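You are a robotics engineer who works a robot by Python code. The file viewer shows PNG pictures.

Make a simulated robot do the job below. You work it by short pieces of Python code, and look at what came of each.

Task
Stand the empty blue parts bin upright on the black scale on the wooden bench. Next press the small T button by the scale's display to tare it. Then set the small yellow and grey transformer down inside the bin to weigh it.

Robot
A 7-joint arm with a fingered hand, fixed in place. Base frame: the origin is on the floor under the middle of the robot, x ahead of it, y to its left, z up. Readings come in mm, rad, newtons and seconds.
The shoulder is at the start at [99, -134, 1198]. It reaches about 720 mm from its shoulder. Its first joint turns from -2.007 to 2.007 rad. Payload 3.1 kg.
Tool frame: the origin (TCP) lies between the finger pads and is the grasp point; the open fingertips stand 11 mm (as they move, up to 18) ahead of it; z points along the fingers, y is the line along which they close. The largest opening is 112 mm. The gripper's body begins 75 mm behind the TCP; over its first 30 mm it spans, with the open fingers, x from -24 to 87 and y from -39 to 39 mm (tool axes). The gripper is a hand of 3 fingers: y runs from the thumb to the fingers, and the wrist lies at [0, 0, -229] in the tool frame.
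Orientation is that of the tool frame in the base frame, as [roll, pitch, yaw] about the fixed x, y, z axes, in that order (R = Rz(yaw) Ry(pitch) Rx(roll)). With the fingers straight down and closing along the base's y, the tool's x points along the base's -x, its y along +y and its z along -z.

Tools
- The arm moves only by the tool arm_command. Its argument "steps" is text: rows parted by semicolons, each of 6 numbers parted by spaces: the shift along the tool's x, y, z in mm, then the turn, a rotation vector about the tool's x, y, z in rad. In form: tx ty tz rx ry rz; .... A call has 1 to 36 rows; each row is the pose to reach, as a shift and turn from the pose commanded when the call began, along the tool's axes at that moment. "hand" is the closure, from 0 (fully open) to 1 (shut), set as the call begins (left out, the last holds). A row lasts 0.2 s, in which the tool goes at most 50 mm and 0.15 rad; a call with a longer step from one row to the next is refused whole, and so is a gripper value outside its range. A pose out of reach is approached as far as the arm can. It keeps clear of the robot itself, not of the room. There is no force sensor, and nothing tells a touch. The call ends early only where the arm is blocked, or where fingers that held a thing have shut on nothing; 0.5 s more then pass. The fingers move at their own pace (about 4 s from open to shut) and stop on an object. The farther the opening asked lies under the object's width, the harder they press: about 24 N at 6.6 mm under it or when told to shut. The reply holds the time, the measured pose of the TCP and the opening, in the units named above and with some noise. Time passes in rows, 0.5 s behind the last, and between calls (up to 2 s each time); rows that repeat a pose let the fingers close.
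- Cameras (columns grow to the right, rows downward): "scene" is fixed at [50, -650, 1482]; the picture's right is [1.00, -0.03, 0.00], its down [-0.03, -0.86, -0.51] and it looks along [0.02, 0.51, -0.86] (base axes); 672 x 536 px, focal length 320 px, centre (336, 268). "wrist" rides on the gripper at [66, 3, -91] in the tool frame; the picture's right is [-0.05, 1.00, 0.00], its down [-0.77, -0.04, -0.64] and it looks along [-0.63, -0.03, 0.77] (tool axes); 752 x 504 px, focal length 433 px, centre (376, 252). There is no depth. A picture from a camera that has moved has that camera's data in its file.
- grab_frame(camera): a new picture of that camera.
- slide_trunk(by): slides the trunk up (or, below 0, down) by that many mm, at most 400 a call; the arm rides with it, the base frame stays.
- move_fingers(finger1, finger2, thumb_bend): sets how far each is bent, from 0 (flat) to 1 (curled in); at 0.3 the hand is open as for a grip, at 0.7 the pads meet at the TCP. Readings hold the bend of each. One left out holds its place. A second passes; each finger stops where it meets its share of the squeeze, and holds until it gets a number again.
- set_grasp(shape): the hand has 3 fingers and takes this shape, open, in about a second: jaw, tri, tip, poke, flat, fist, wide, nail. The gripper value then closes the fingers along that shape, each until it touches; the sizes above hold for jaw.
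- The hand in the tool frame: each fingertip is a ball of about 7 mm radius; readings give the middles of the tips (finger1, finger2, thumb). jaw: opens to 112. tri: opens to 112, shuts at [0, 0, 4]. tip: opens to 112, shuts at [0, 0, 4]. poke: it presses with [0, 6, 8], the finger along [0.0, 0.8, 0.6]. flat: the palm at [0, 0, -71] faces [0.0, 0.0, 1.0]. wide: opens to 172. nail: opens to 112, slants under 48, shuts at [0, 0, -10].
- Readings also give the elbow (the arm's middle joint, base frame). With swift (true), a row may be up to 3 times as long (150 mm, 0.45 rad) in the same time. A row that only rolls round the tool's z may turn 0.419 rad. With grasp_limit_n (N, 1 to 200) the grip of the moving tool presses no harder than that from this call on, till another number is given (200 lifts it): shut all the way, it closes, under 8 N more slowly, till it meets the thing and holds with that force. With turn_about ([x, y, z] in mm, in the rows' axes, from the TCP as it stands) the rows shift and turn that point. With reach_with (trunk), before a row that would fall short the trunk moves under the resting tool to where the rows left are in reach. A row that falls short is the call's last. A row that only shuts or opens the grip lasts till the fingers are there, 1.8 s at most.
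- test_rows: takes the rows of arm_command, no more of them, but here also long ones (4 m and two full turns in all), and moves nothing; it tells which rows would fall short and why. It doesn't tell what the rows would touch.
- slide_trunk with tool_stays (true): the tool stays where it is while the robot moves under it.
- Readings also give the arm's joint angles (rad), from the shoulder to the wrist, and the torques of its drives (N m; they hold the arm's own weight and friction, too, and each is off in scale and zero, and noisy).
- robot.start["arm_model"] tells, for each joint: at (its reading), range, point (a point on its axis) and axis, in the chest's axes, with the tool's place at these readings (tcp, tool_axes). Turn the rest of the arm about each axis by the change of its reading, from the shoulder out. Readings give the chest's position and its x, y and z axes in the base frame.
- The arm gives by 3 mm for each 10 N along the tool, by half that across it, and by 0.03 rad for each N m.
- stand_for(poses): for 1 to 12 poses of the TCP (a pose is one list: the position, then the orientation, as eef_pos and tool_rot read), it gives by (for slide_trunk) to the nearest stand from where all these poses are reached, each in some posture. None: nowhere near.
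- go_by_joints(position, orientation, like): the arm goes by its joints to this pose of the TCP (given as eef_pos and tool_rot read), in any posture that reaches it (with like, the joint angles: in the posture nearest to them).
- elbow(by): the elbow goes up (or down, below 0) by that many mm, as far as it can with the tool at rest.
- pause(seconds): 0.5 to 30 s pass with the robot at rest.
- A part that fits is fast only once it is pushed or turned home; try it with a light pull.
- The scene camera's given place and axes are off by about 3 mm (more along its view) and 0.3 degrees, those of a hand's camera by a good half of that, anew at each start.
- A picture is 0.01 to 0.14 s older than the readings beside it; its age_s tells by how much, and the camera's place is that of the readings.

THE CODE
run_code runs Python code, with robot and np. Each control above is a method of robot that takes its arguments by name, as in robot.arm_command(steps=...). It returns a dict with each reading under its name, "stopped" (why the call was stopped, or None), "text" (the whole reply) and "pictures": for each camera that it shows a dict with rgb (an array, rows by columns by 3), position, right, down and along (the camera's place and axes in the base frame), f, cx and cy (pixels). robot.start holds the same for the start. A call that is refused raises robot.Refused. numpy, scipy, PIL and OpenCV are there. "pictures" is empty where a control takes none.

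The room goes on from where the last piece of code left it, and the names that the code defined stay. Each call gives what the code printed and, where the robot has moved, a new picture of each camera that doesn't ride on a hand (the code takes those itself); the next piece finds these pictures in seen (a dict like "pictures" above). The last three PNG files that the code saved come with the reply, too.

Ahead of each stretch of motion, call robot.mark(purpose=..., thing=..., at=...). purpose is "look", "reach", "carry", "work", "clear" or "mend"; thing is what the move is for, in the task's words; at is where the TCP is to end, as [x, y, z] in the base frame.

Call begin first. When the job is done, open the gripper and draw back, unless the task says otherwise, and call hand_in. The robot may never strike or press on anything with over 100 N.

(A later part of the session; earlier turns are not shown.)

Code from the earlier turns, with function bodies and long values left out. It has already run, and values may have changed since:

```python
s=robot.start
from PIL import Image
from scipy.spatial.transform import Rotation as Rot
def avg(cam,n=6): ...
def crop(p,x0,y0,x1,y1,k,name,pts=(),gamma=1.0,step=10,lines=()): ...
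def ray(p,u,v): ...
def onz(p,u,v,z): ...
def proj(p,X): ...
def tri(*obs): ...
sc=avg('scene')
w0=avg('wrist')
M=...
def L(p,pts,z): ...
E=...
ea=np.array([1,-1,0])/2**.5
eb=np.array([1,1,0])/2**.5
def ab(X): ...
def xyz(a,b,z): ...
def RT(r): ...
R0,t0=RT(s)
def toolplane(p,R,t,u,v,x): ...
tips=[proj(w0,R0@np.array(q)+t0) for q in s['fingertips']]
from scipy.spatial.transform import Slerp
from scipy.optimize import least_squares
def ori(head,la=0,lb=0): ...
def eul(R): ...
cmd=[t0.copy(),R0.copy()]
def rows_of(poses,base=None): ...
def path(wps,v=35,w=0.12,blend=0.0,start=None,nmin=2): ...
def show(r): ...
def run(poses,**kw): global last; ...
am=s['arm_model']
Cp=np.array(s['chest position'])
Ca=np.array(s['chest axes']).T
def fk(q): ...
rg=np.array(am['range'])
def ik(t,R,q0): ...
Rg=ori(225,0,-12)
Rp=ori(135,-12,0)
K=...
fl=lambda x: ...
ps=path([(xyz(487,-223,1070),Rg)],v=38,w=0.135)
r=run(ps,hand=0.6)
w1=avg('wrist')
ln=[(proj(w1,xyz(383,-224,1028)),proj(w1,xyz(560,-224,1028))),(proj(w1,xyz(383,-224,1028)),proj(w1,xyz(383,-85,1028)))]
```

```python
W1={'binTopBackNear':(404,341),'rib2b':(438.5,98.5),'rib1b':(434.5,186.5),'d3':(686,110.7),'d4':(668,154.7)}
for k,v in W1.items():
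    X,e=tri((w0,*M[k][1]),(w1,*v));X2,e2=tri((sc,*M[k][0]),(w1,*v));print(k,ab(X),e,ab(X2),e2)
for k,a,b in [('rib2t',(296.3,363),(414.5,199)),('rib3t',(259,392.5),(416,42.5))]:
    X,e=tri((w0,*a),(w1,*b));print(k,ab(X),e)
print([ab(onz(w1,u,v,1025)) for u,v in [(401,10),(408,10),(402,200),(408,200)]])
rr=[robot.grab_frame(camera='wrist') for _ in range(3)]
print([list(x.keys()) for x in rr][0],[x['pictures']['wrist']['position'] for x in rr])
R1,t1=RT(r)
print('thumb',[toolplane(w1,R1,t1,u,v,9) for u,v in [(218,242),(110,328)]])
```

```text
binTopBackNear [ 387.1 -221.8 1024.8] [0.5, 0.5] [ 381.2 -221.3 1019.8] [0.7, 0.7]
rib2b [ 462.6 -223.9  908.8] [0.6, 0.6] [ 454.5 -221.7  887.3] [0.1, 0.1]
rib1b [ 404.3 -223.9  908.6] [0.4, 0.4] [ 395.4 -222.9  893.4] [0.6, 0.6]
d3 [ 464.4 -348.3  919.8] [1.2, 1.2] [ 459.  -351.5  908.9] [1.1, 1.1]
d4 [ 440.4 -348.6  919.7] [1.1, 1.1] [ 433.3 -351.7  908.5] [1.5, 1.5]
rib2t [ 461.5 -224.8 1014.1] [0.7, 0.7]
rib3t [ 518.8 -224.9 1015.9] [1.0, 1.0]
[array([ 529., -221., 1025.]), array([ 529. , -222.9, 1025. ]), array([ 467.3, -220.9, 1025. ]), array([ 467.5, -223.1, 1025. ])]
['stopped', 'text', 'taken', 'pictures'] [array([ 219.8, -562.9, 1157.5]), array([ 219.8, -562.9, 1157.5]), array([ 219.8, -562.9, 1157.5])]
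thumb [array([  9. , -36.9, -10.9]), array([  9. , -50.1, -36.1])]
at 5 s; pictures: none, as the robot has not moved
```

```python
r=run(path([(xyz(490.5,-223.5,974),Rg)],v=25))
w2=avg('wrist');r2=r
r=run([(cmd[0],cmd[1])],hand=1.0)
w3=avg('wrist');r3=r
Image.fromarray(w2['rgb']).save('a.png');Image.fromarray(w3['rgb']).save('b.png')
```

```text
stopped None t 6.5 pos [187.9, -503.2, 972.6] ab [ 488.7 -223.   972.6] rot [-2.934, 0.001, -0.782] w 44.1
 q [1.19, 0.274, 0.977, 1.312, 0.192, 0.991, 0.773] tau [-0.49, 0.45, -9.54, -2.69, 0.11, -0.02, -0.02] 
 tips [[9.8, 29.5, 4.5], [-10.5, 29.7, 3.8], [0.3, -29.2, 2.6]] bend [0.54, 0.54, 0.54] chest [-0.9, -2.6, 1217.8]
 err [-0.9  1.7 -1.4] [-0.002 -0.002 -0.003]
stopped None t 9.4 pos [188.2, -503.2, 972.4] ab [ 488.9 -222.7  972.4] rot [-2.936, 0.0, -0.783] w 0.2
 q [1.189, 0.274, 0.976, 1.314, 0.19, 0.988, 0.775] tau [-0.48, 0.27, -10.04, -3.12, 0.14, -0.04, 0.03] 
 tips [[10.2, 5.6, 4.7], [-10.1, 6.6, 3.9], [-0.1, -5.5, 3.8]] bend [0.71, 0.71, 0.71] chest [-0.8, -2.6, 1217.8]
 err [-0.6  1.7 -1.6] [-0.004 -0.    -0.002]
at 9 s; pictures: scene, a.png, b.png
```

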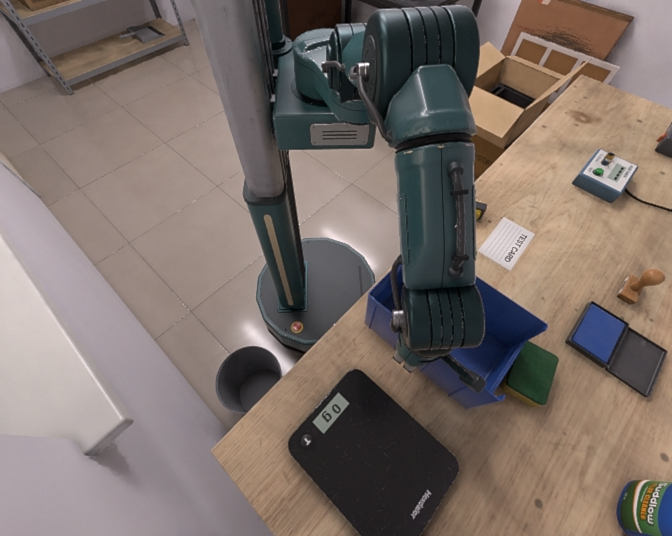

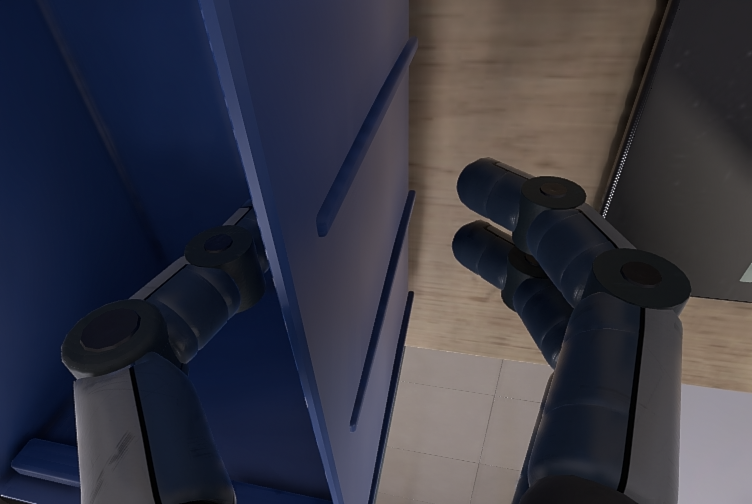

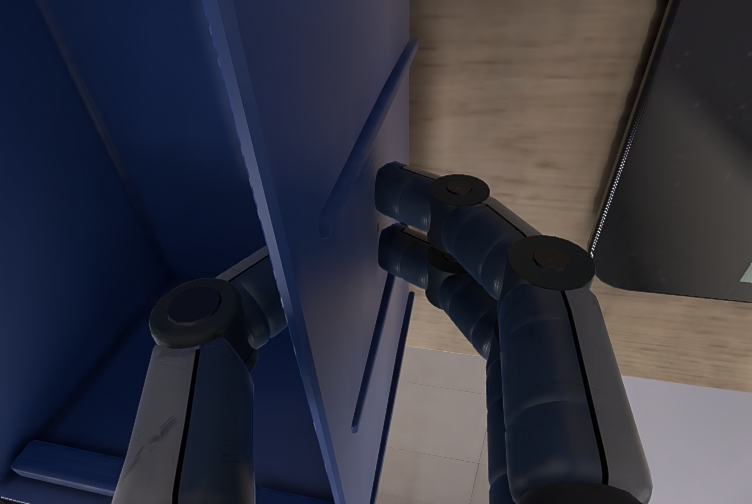

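```python
robot.mark(purpose='carry',thing='blue parts bin',at=fl(xyz(487,-375,988)))
r=run(path([(xyz(488,-226,1040),Rg)],v=18))
w4=avg('wrist');r4=r
crop(w4,0,0,752,504,2,'a.png',step=50,gamma=.6)
crop(w3,0,0,752,504,2,'b.png',step=50,gamma=.6)
```

```text
stopped None t 11.0 pos [185.6, -503.1, 1039.0] ab [ 487.  -224.5 1039. ] rot [-2.936, 0.0, -0.783] w 0.2
 q [1.187, 0.283, 0.815, 1.307, 0.171, 1.154, 0.805] tau [0.29, -0.24, -10.04, -3.8, 0.38, 0.33, -0.04] 
 tips [[10.2, 5.6, 4.7], [-10.1, 6.6, 3.9], [0.1, -7.9, 3.2]] bend [0.71, 0.71, 0.7] chest [-0.7, -2.9, 1217.8]
 err [ 0.3  1.8 -1. ] [-0.004 -0.    -0.002]
at 11 s; pictures: scene, a.png, b.png
```

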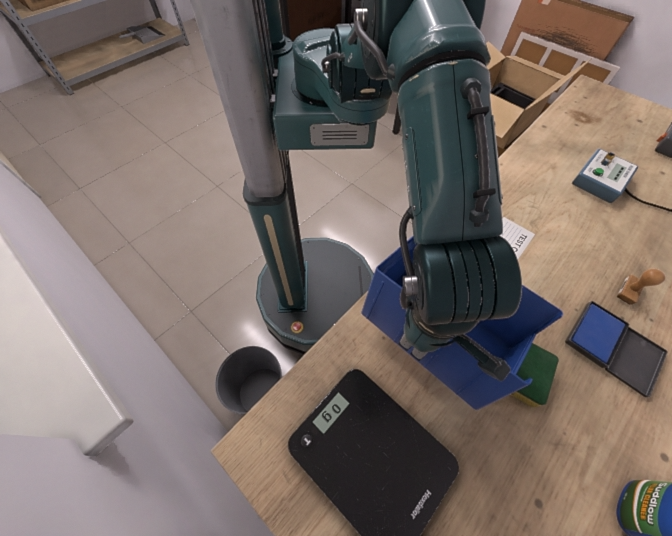

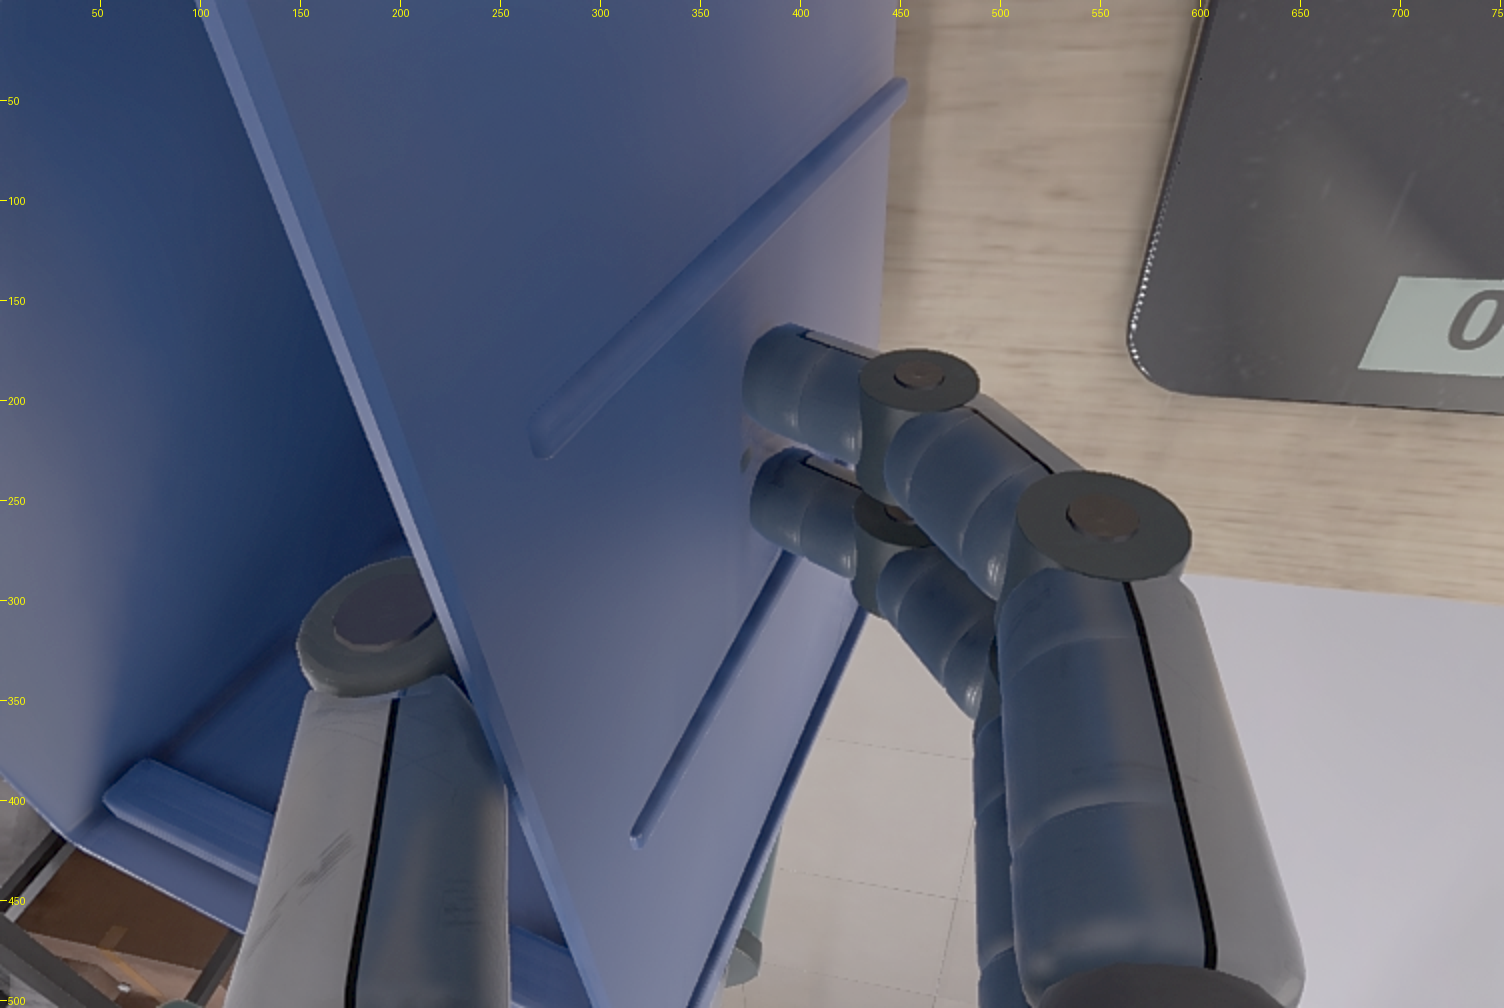

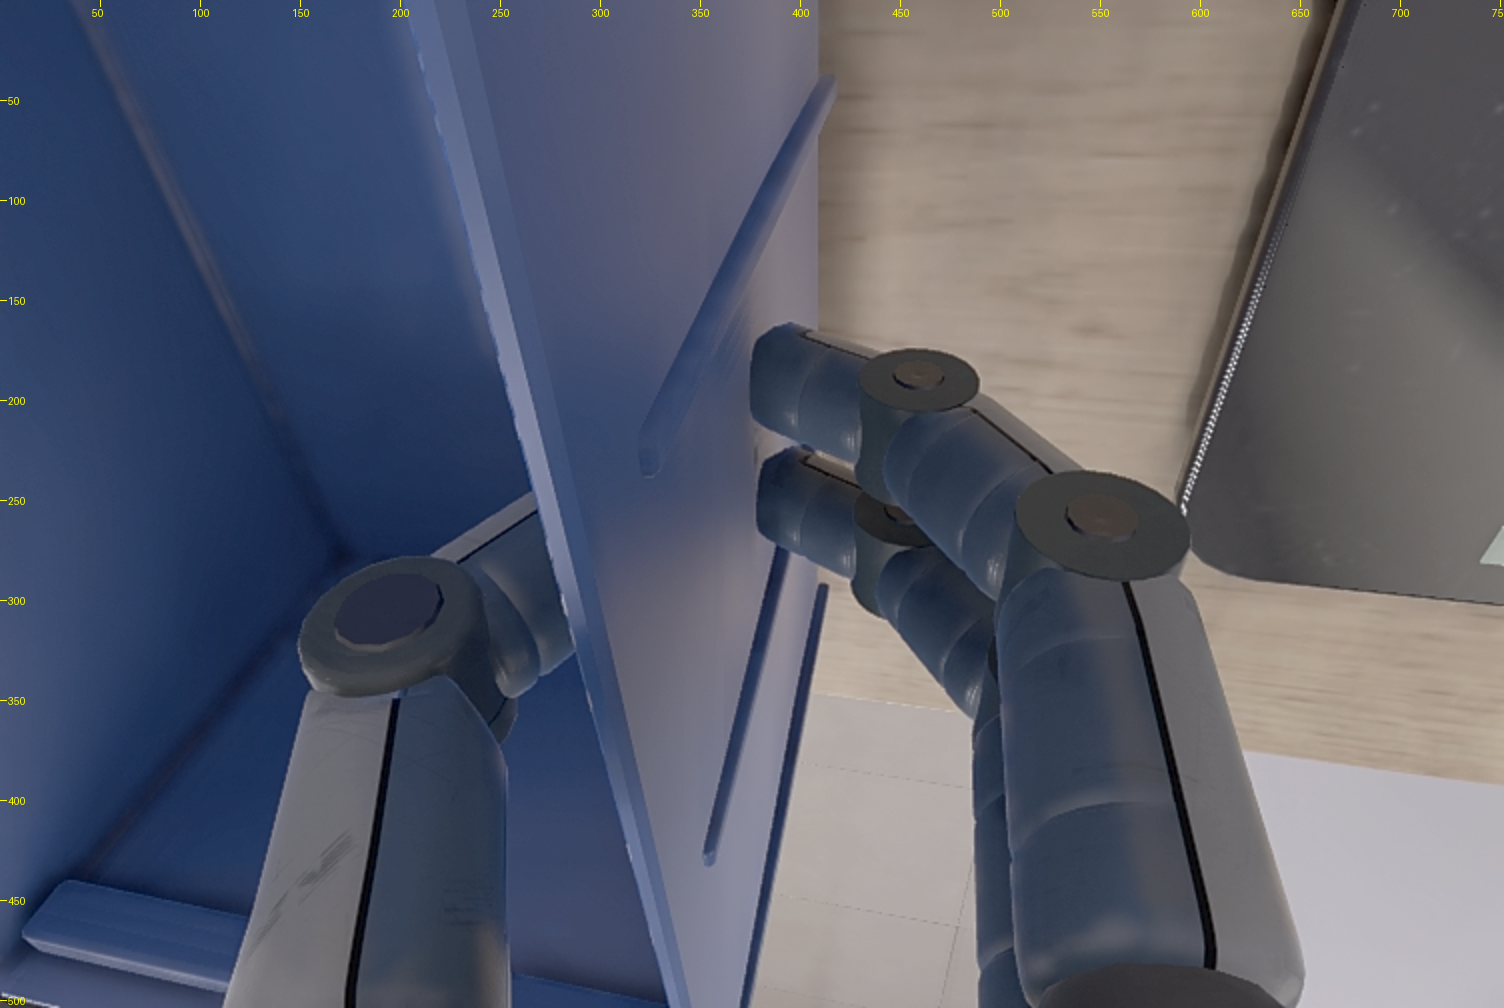

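```python
sc4=avg('scene')
views={'w0':(w0,s),'w1':(w1,dict(eef_pos=t1,tool_rot=eul(R1))),'w3':(w3,r3),'w4':(w4,r4)}
OBS={k:[('sc',)+v[0],('w0',)+v[1]] for k,v in M.items() if k in('card1','card2','card3','knot','knot2','T','d1','d2','d3','d4','rib1b','rib2b','rib3b','rib4b','rib4t','binTopBackNear','binTopBackFar','binTopFrontFar','floorFar','binBotFrontNear','binBotBackNear')}
for k,v in W1.items(): OBS[k].append(('w1',)+v)
OBS['rib2t']=[('w0',296.3,363),('w1',414.5,199),('w3',354.5,432)]
OBS['rib3t']=[('w0',259,392.5),('w1',416,42.5),('w3',325,238)]
OBS['rib3b'].append(('w3',415,37.5));OBS['rib1b'].append(('w3',412,292))
OBS['d3'].append(('w4',699.5,138));OBS['d4']+=[('w4',678.8,184.3),('w3',740,281.3)]
def bundle():
    global P2,cams
    keys=list(OBS);vn=list(views)
    def mk(p,x,R=np.eye(3)):
        Q=Rot.from_rotvec(R@x[3:]).as_matrix();q=dict(p);q['position']=p['position']+R@x[:3]
        for k in('right','down','along'): q[k]=Q@p[k]
        return q
    def un(x):
        c={'sc':mk(sc,x[:6])}
        for i,n in enumerate(vn): c[n]=mk(views[n][0],x[6:12]+x[12+6*i:18+6*i],RT(views[n][1])[0])
        return c,x[12+6*len(vn):].reshape(-1,3)
    sig=np.r_[[3,3,4],[.004]*3,[1.5]*3,[.003]*3,np.tile([.4]*3+[.0015]*3,len(vn))]
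    c0,_=un(np.zeros(len(sig)))
    X0=np.array([tri(*[(c0[n],u,v) for n,u,v in OBS[k]])[0] for k in keys])
    def f(x):
        c,X=un(x);res=list(x[:len(sig)]/sig)
        for k,Y in zip(keys,X):
            for n,u,v in OBS[k]:
                a,b=proj(c[n],Y);sg=1.5 if k.startswith(('bin','rib')) else .4
                if k.startswith('rib') and n=='w3': sg=3
                res+=[(a-u)/sg,(b-v)/sg]
        return res
    o=least_squares(f,np.r_[np.zeros(len(sig)),X0.ravel()],x_scale='jac',loss='soft_l1')
    cams,X=un(o.x);P2=dict(zip(keys,X));print('cost',o.cost,len(o.fun),o.x[:12])
    return o.x,mk
bx,mk=bundle()
for k in P2: print(k,ab(P2[k]))
o4={'rib3t':(272,229.5),'rib3b':(450.5,38.5),'rib2t':(318.5,423.5)}
o3={'rib3t':(325,238),'rib3b':(415,37.5),'rib2t':(354.5,432)}
R3,t3=RT(r3);R4,t4=RT(r4)
def f(x):
    res=[]
    for k in o4:
        Y=Rot.from_rotvec(x[3:]).apply(P2[k]-t3)+t4+x[:3]
        res+=list(np.array(proj(cams['w4'],Y))-o4[k]-(np.array(proj(cams['w3'],P2[k]))-o3[k]))
    return np.r_[res,x[:3]/2]
o=least_squares(f,np.zeros(6),x_scale='jac');xb=o.x;print(ab(xb[:3]),ab(np.degrees(xb[3:])),o.fun)
crop(sc4,340,225,580,425,5,'a.png',gamma=.75,pts=[proj(cams['sc'],Rot.from_rotvec(xb[3:]).apply(P2[k]-t3)+t4+xb[:3]) for k in P2 if k.startswith('bin')])
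```

```text
cost 10.277845791803808 152 [ 2.674 -1.003 -0.934 -0.002 -0.006  0.001  1.341  0.61  -0.137 -0.003
  0.002  0.001]
card1 [461.   72.9 902.5]
card2 [456.1 197.  904.6]
card3 [532.2 200.3 904. ]
knot [438.2 164.7 901.4]
knot2 [416.3  46.1 901.3]
T [ 451.9 -435.2  918.3]
d1 [ 439.2 -410.5  917.4]
d2 [ 464.2 -410.8  916.5]
d3 [ 463.8 -350.   917.2]
d4 [ 439.6 -350.1  917.2]
binTopBackNear [ 386.  -222.1 1023.1]
binTopBackFar [ 385.5  -78.6 1023.2]
binTopFrontFar [ 616.2  -77.8 1022.6]
binBotBackNear [ 389.5 -219.5  899.6]
binBotFrontNear [ 611.1 -221.5  902. ]
rib1b [ 403.3 -224.5  905.5]
rib2b [ 462.1 -224.5  905.1]
rib3b [ 521.  -224.6  905.1]
rib4b [ 577.6 -225.5  907.2]
rib4t [ 577.7 -225.6 1012.2]
floorFar [609.  -84.2 906.3]
rib2t [ 460.7 -225.2 1011.6]
rib3t [ 518.7 -225.3 1011.9]
[-0.2  1.6  0.8] [-11.2  -0.   -0.3] [ 0.009 -0.01   0.046  0.002  0.058 -0.015  0.517  0.646  0.403]
at 11 s; pictures: a.png
```

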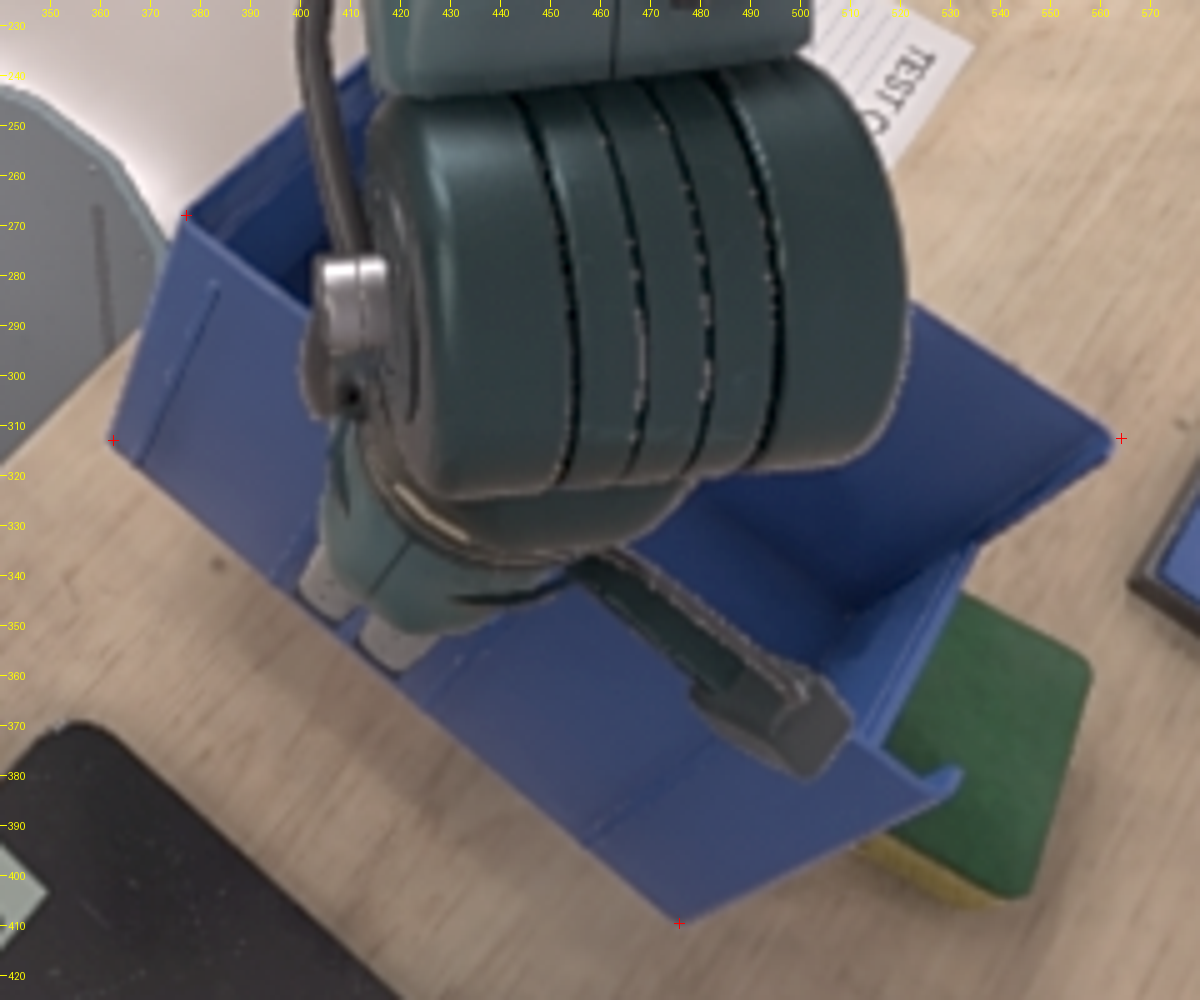

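```python
S=cams['sc']
for k,v in E.items(): print(k,[ab(x) for x in L(S,v,917)])
print('can',ab(onz(S,618,510,902)))
def orix(head,lean): return ori(head)@Rot.from_rotvec([np.radians(lean),0,0]).as_matrix()
assert np.allclose(orix(225,12),Rg,atol=1e-6)
Rp=orix(135.3,23)
ps=path([(xyz(488,-250,1046),orix(218,22)),(xyz(490,-315,1046),orix(175,23)),(xyz(492,-369,1030),Rp),(xyz(492,-369,1003),Rp)],v=22,w=0.11,blend=1.2)
t=robot.test_rows(steps=rows_of(ps))['text'];print(len(ps),t)
assert 'every row' in t
r=run(ps);r5=r
w5=avg('wrist');sc5=avg('scene')
crop(w5,0,0,752,504,2,'a.png',step=50,gamma=.6,pts=list(o4.values()))
crop(sc5,260,320,540,536,4,'b.png',gamma=.7)
```

```text
front [array([ 428.3, -442.6,  917. ]), array([ 428.1, -318.5,  917. ])]
left(+y) [array([ 456.5, -296.4,  917. ]), array([ 626. , -295.8,  917. ])]
right [array([ 451.6, -464.3,  917. ]), array([ 588.1, -464.5,  917. ])]
back [array([ 649. , -322.3,  917. ]), array([ 647.8, -408.8,  917. ])]
can [ 845.8 -187.7  902. ]
18 every row is in reach
fingertips at the last pose, as now bent (base frame): [[77.0, -611.0, 997.0], [91.0, -597.0, 997.0], [93.0, -612.0, 1003.0]]
stopped None t 15.1 pos [87.0, -607.9, 1002.0] ab [ 491.4 -368.3 1002. ] rot [-2.744, 0.005, -2.349] w 0.3
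 q [1.251, 0.511, 0.981, 1.215, 0.48, 0.778, 1.84] tau [-0.49, 0.59, -11.58, -4.21, 0.6, -0.34, -0.05] 
 tips [[10.2, 5.6, 4.7], [-10.1, 6.6, 3.9], [0.1, -7.9, 3.2]] bend [0.71, 0.71, 0.7] chest [-0.7, -3.5, 1218.6]
 err [ 0.   0.9 -1. ] [-0.004 -0.005  0.   ]
at 15 s; pictures: scene, a.png, b.png
```

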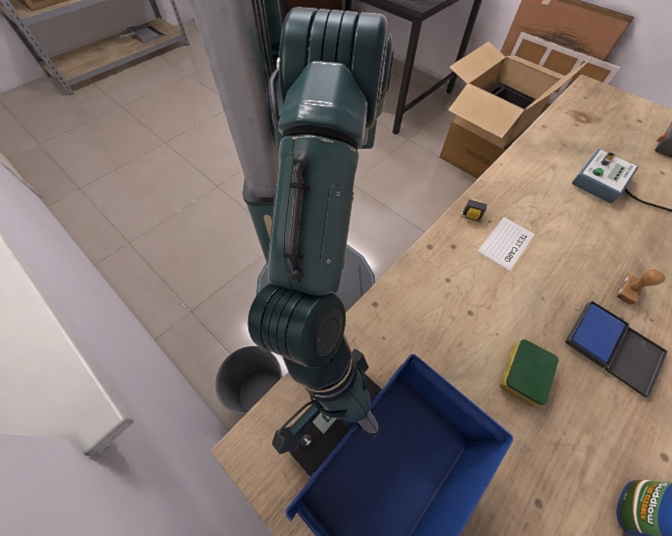

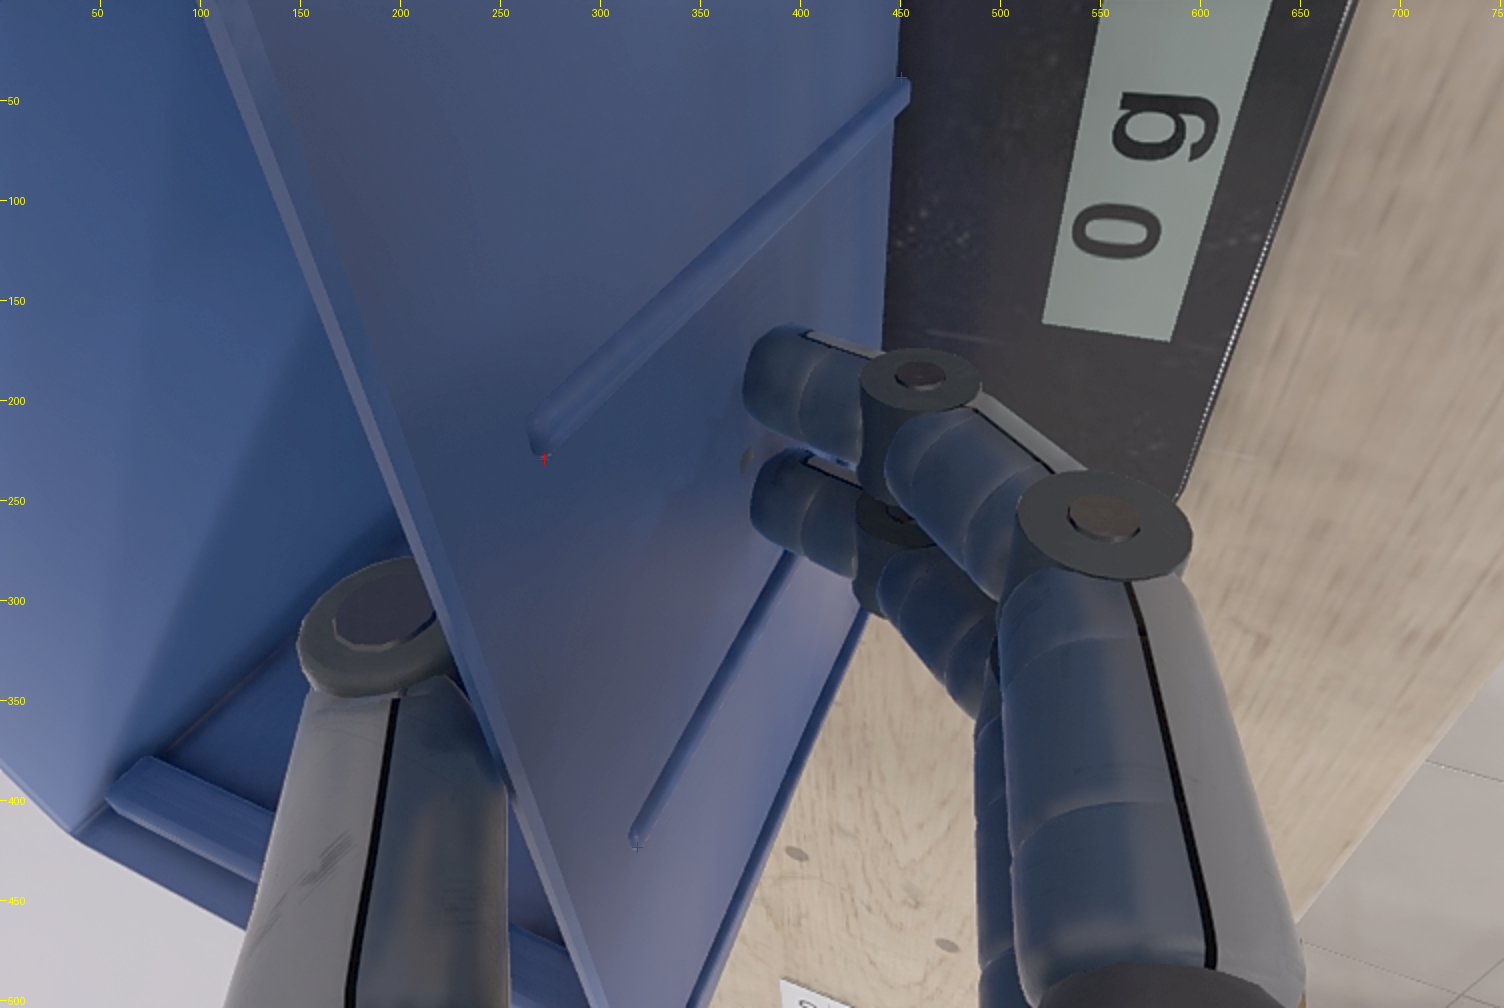

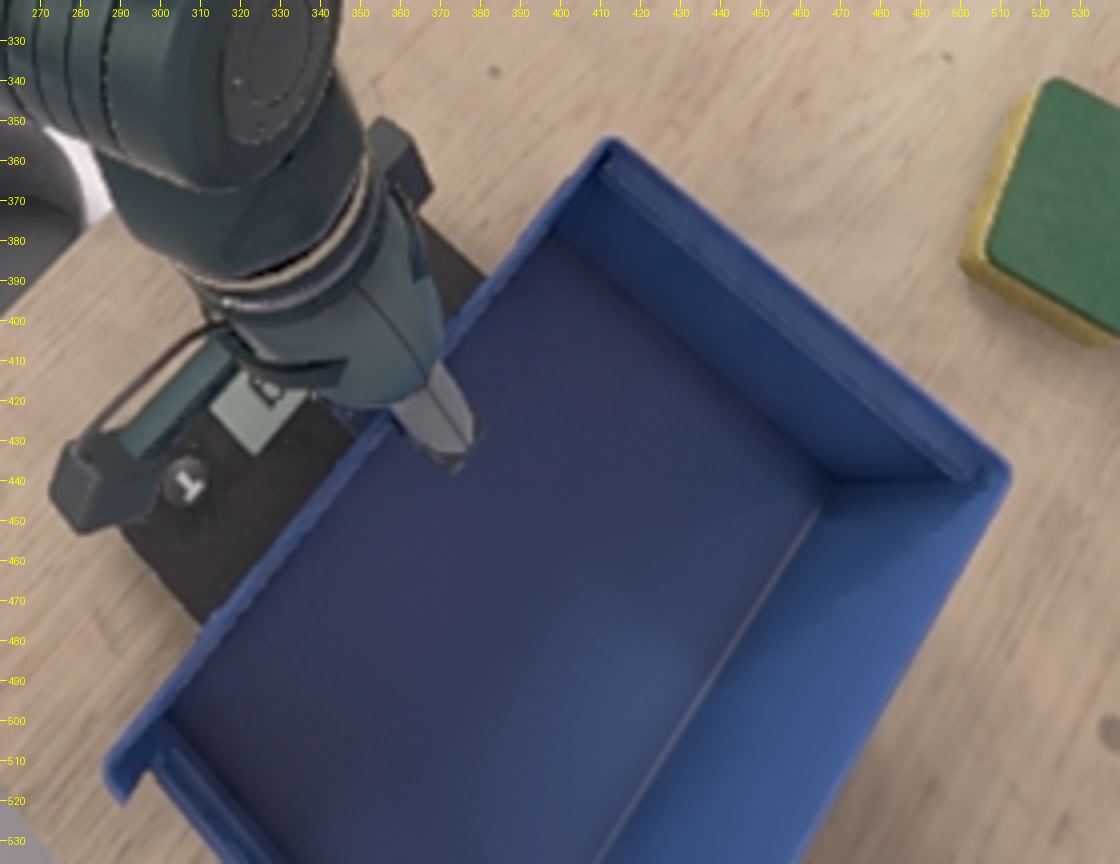

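```python
views['w5']=(w5,r5);OBS['d3'].append(('w5',520.7,161));OBS['d4'].append(('w5',584.8,171))
bx,mk=bundle();S=cams['sc']
for k in('T','d1','d3','d4','knot','knot2','card1','binTopBackNear','binTopBackFar','rib2b'): print(k,ab(P2[k]))
print([ab(onz(S,u,v,1052)) for u,v in[(413,354),(513,438.5),(285.5,513)]])
r=run(path([(xyz(492,-369,987.5),Rp)],v=5))
w6=avg('wrist');r6=r
crop(w6,0,0,752,504,2,'a.png',step=50,gamma=.6,pts=list(o4.values()))
```

```text
cost 11.066570338861768 162 [ 2.537 -1.085 -0.687 -0.002 -0.007  0.002  1.505  0.45  -0.091 -0.002
  0.002  0.   ]
T [ 452.2 -435.   918.5]
d1 [ 439.5 -410.2  917.6]
d3 [ 464.  -349.8  917.3]
d4 [ 439.8 -349.8  917.7]
knot [438.3 165.2 901.8]
knot2 [416.4  46.5 901.6]
card1 [461.2  73.4 902.9]
binTopBackNear [ 386.2 -222.  1023.2]
binTopBackFar [ 385.6  -78.4 1023.5]
rib2b [ 462.2 -224.4  905.5]
[array([ 493.5, -262.6, 1052. ]), array([ 640.2, -263. , 1052. ]), array([ 495.2, -495.5, 1052. ])]
stopped None t 16.3 pos [86.0, -605.4, 990.2] ab [ 488.9 -367.3  990.2] rot [-2.737, -0.007, -2.348] w 0.6
 q [1.241, 0.525, 1.007, 1.234, 0.51, 0.728, 1.796] tau [0.82, 0.2, -7.45, -2.37, 0.01, -0.27, -0.06] 
 tips [[10.2, 5.7, 2.8], [-9.7, 4.6, 2.8], [0.1, -7.9, 3.2]] bend [0.71, 0.71, 0.7] chest [-1.5, -2.4, 1218.8]
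 err [-1.   3.4  2.7] [ 0.003  0.005 -0.005]
at 16 s; pictures: scene, a.png
```

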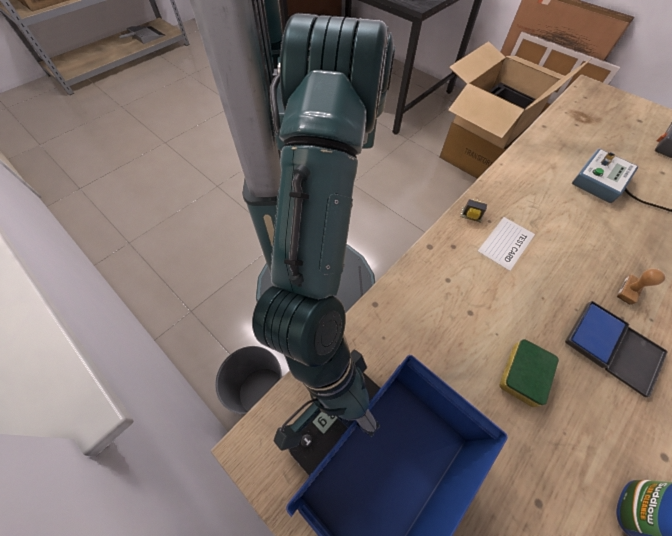

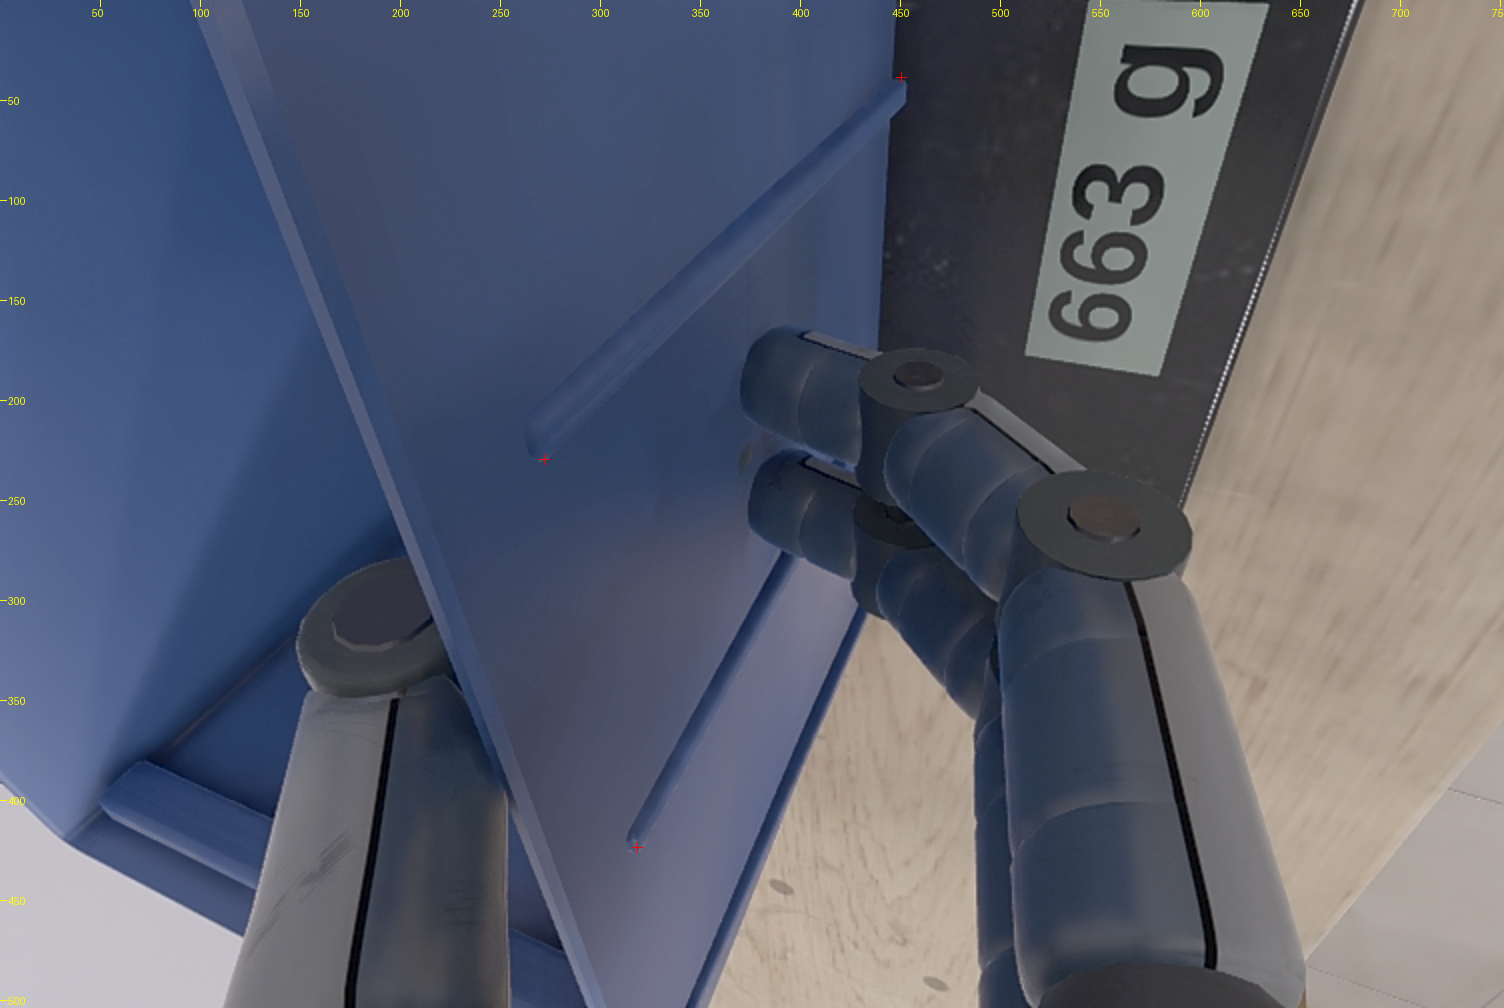

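```python
robot.mark(purpose='clear',thing='blue parts bin',at=fl(xyz(435,-435,1058)))
Rk=orix(135.3,30)
ps=[(cmd[0],cmd[1])]*4+path([(xyz(494,-369,1010),Rp),(xyz(494,-372,1062),Rp),(xyz(435,-435,1058),Rk)],v=22,w=.1,blend=.8)
t=robot.test_rows(steps=rows_of(ps))['text'];print(len(ps),t)
assert 'every row' in t
r=run(ps,hand=0.62)
robot.mark(purpose='reach',thing='T button',at=fl(xyz(450,-435,935)))
r=robot.set_grasp(shape='poke');show(r);r7=r
w7=avg('wrist');sc7=avg('scene')
crop(w7,0,0,752,504,2,'a.png',step=50,gamma=.7,pts=[proj(w7,P2['T'])])
crop(sc7,220,320,540,536,4,'b.png',gamma=.7)
```

```text
13 every row is in reach
fingertips at the last pose, as now bent (base frame): [[-9.0, -618.0, 1052.0], [5.0, -604.0, 1053.0], [6.0, -619.0, 1059.0]]
stopped None t 20.4 pos [-0.2, -615.1, 1058.1] ab [ 434.8 -435.1 1058.1] rot [-2.617, 0.001, -2.35] w 42.6
 q [1.41, 0.553, 0.929, 1.126, 0.6, 0.96, 1.639] tau [-0.53, 0.31, -9.94, -3.3, 0.29, -0.12, -0.01] 
 tips [[10.3, 27.8, 4.8], [-10.0, 27.8, 3.8], [0.1, -29.0, 3.2]] bend [0.55, 0.55, 0.55] chest [-2.3, -2.3, 1219.2]
 err [-0.2  0.1  0.1] [ 0.001 -0.001 -0.   ]
stopped None t 22.0 pos [-0.6, -615.5, 1058.3] ab [ 434.8 -435.6 1058.3] rot [-2.617, -0.001, -2.35] w 0.0
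 q [1.412, 0.55, 0.93, 1.122, 0.599, 0.962, 1.641] tau [-0.02, 0.04, -9.68, -3.51, 0.28, -0.06, -0.03] 
 tips [[9.7, 11.7, -16.1], [-10.3, 10.9, -15.8], [-0.3, 20.8, -11.9]] bend [0.74, 0.74, 1.0] chest [-2.4, -2.3, 1219.2]
 err [-0.6 -0.3  0.3] [ 0.001  0.    -0.001]
at 22 s; pictures: scene, a.png, b.png
```

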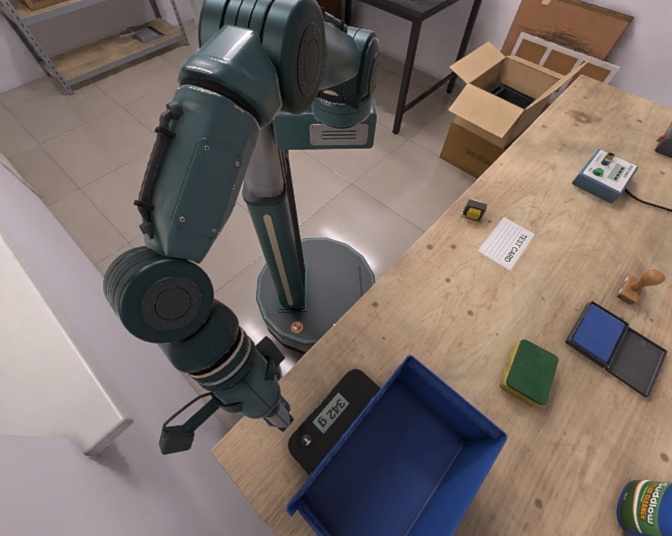

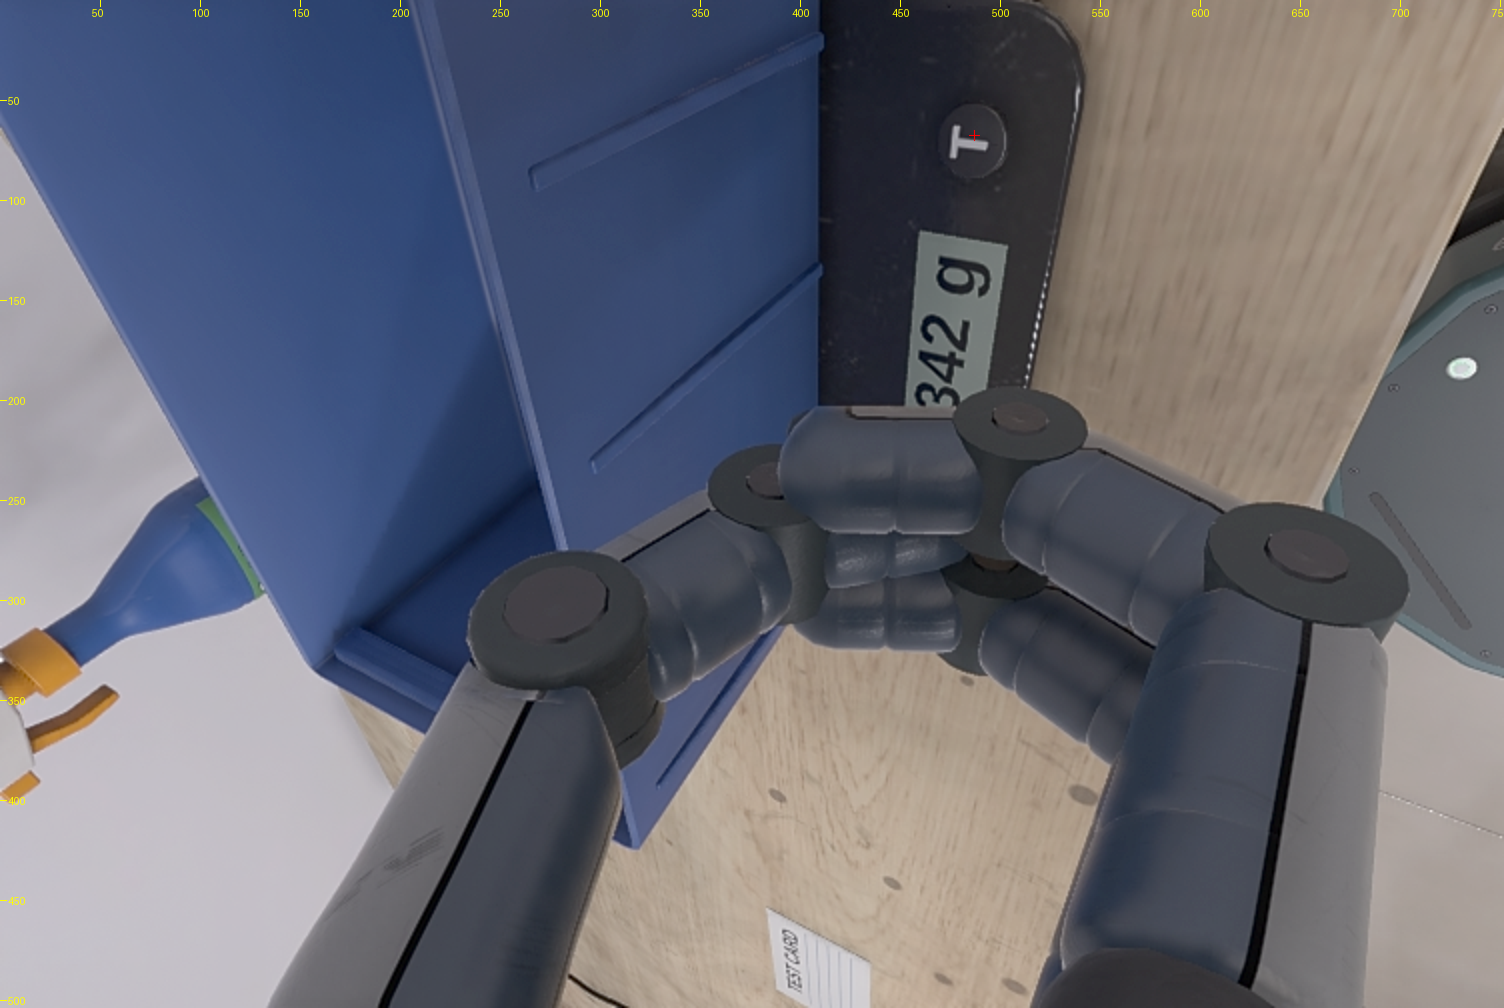

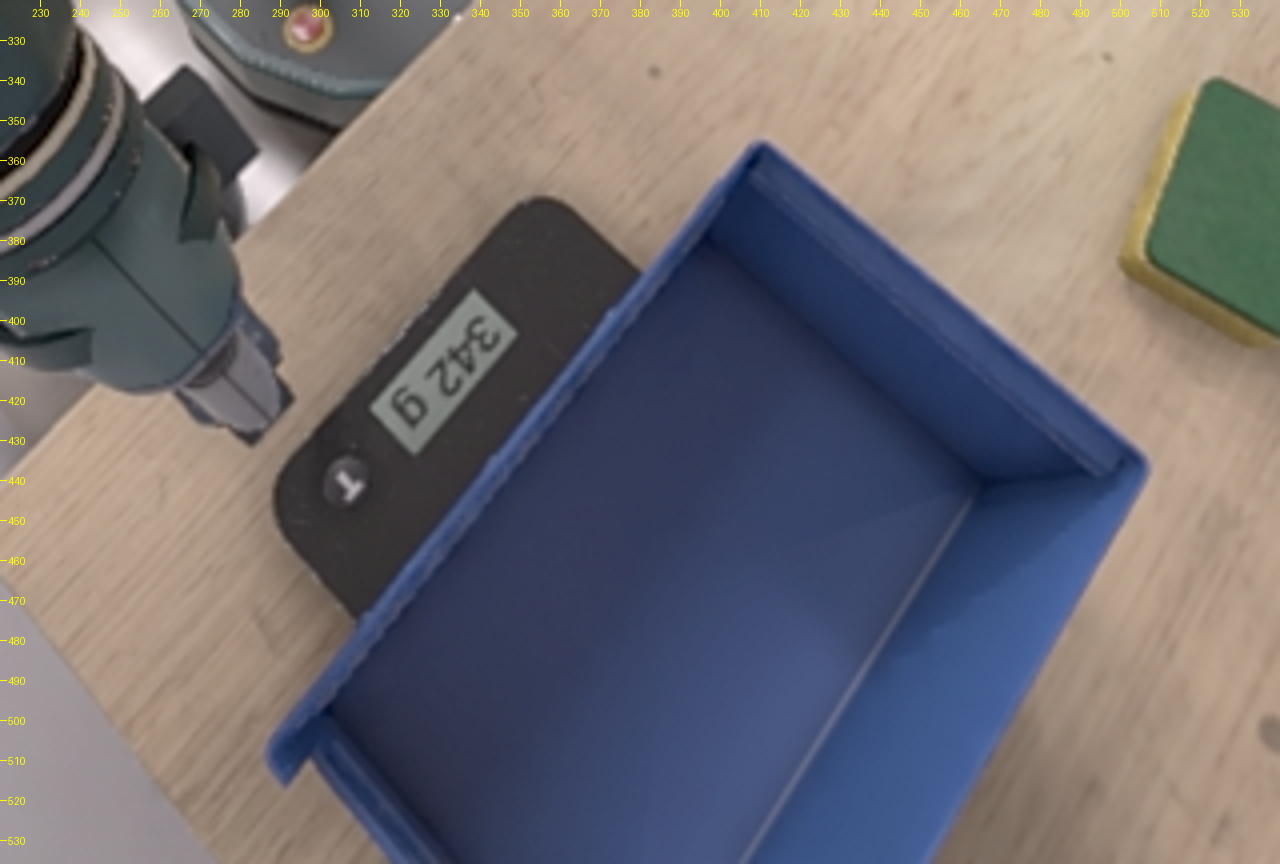

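```python
print(r7['text'])
g=robot.grab_frame(camera='wrist');print(g['text'],g['taken'])
print(robot.test_rows(steps='0 0 0 0 0 0')['text'])
w8=avg('wrist')
crop(w8,0,0,752,504,2,'a.png',step=50,gamma=.7)
crop(w8,440,30,540,140,8,'b.png',gamma=.7)
```

```text
time_s: 22.0
eef_pos: [-0.6, -615.5, 1058.3]
tool_rot: [-2.617, -0.001, -2.35]
grip_width: 0.0
shape: poke
bend: [0.74, 0.74, 1.0]
fingertips: [[9.7, 11.7, -16.1], [-10.3, 10.9, -15.8], [-0.3, 20.8, -11.9]]
joint angles: [1.412, 0.55, 0.93, 1.122, 0.599, 0.962, 1.641]
joint torques: [-0.02, 0.04, -9.68, -3.51, 0.28, -0.06, -0.03]
elbow: [3.2, -328.6, 1333.6]
trunk travel left (down, up): [-795.0, 195.0]
chest position: [-2.4, -2.3, 1219.2]
chest axes: [[1.0, 0.0, 0.0012], [0.0, 1.0, 0.002], [-0.0012, -0.002, 1.0]]
taken 
every row is in reach
fingertips at the last pose, as now bent (base frame): [[-19.0, -608.0, 1066.0], [-5.0, -594.0, 1066.0], [-17.0, -596.0, 1058.0]]
at 22 s; pictures: scene, a.png, b.png
```

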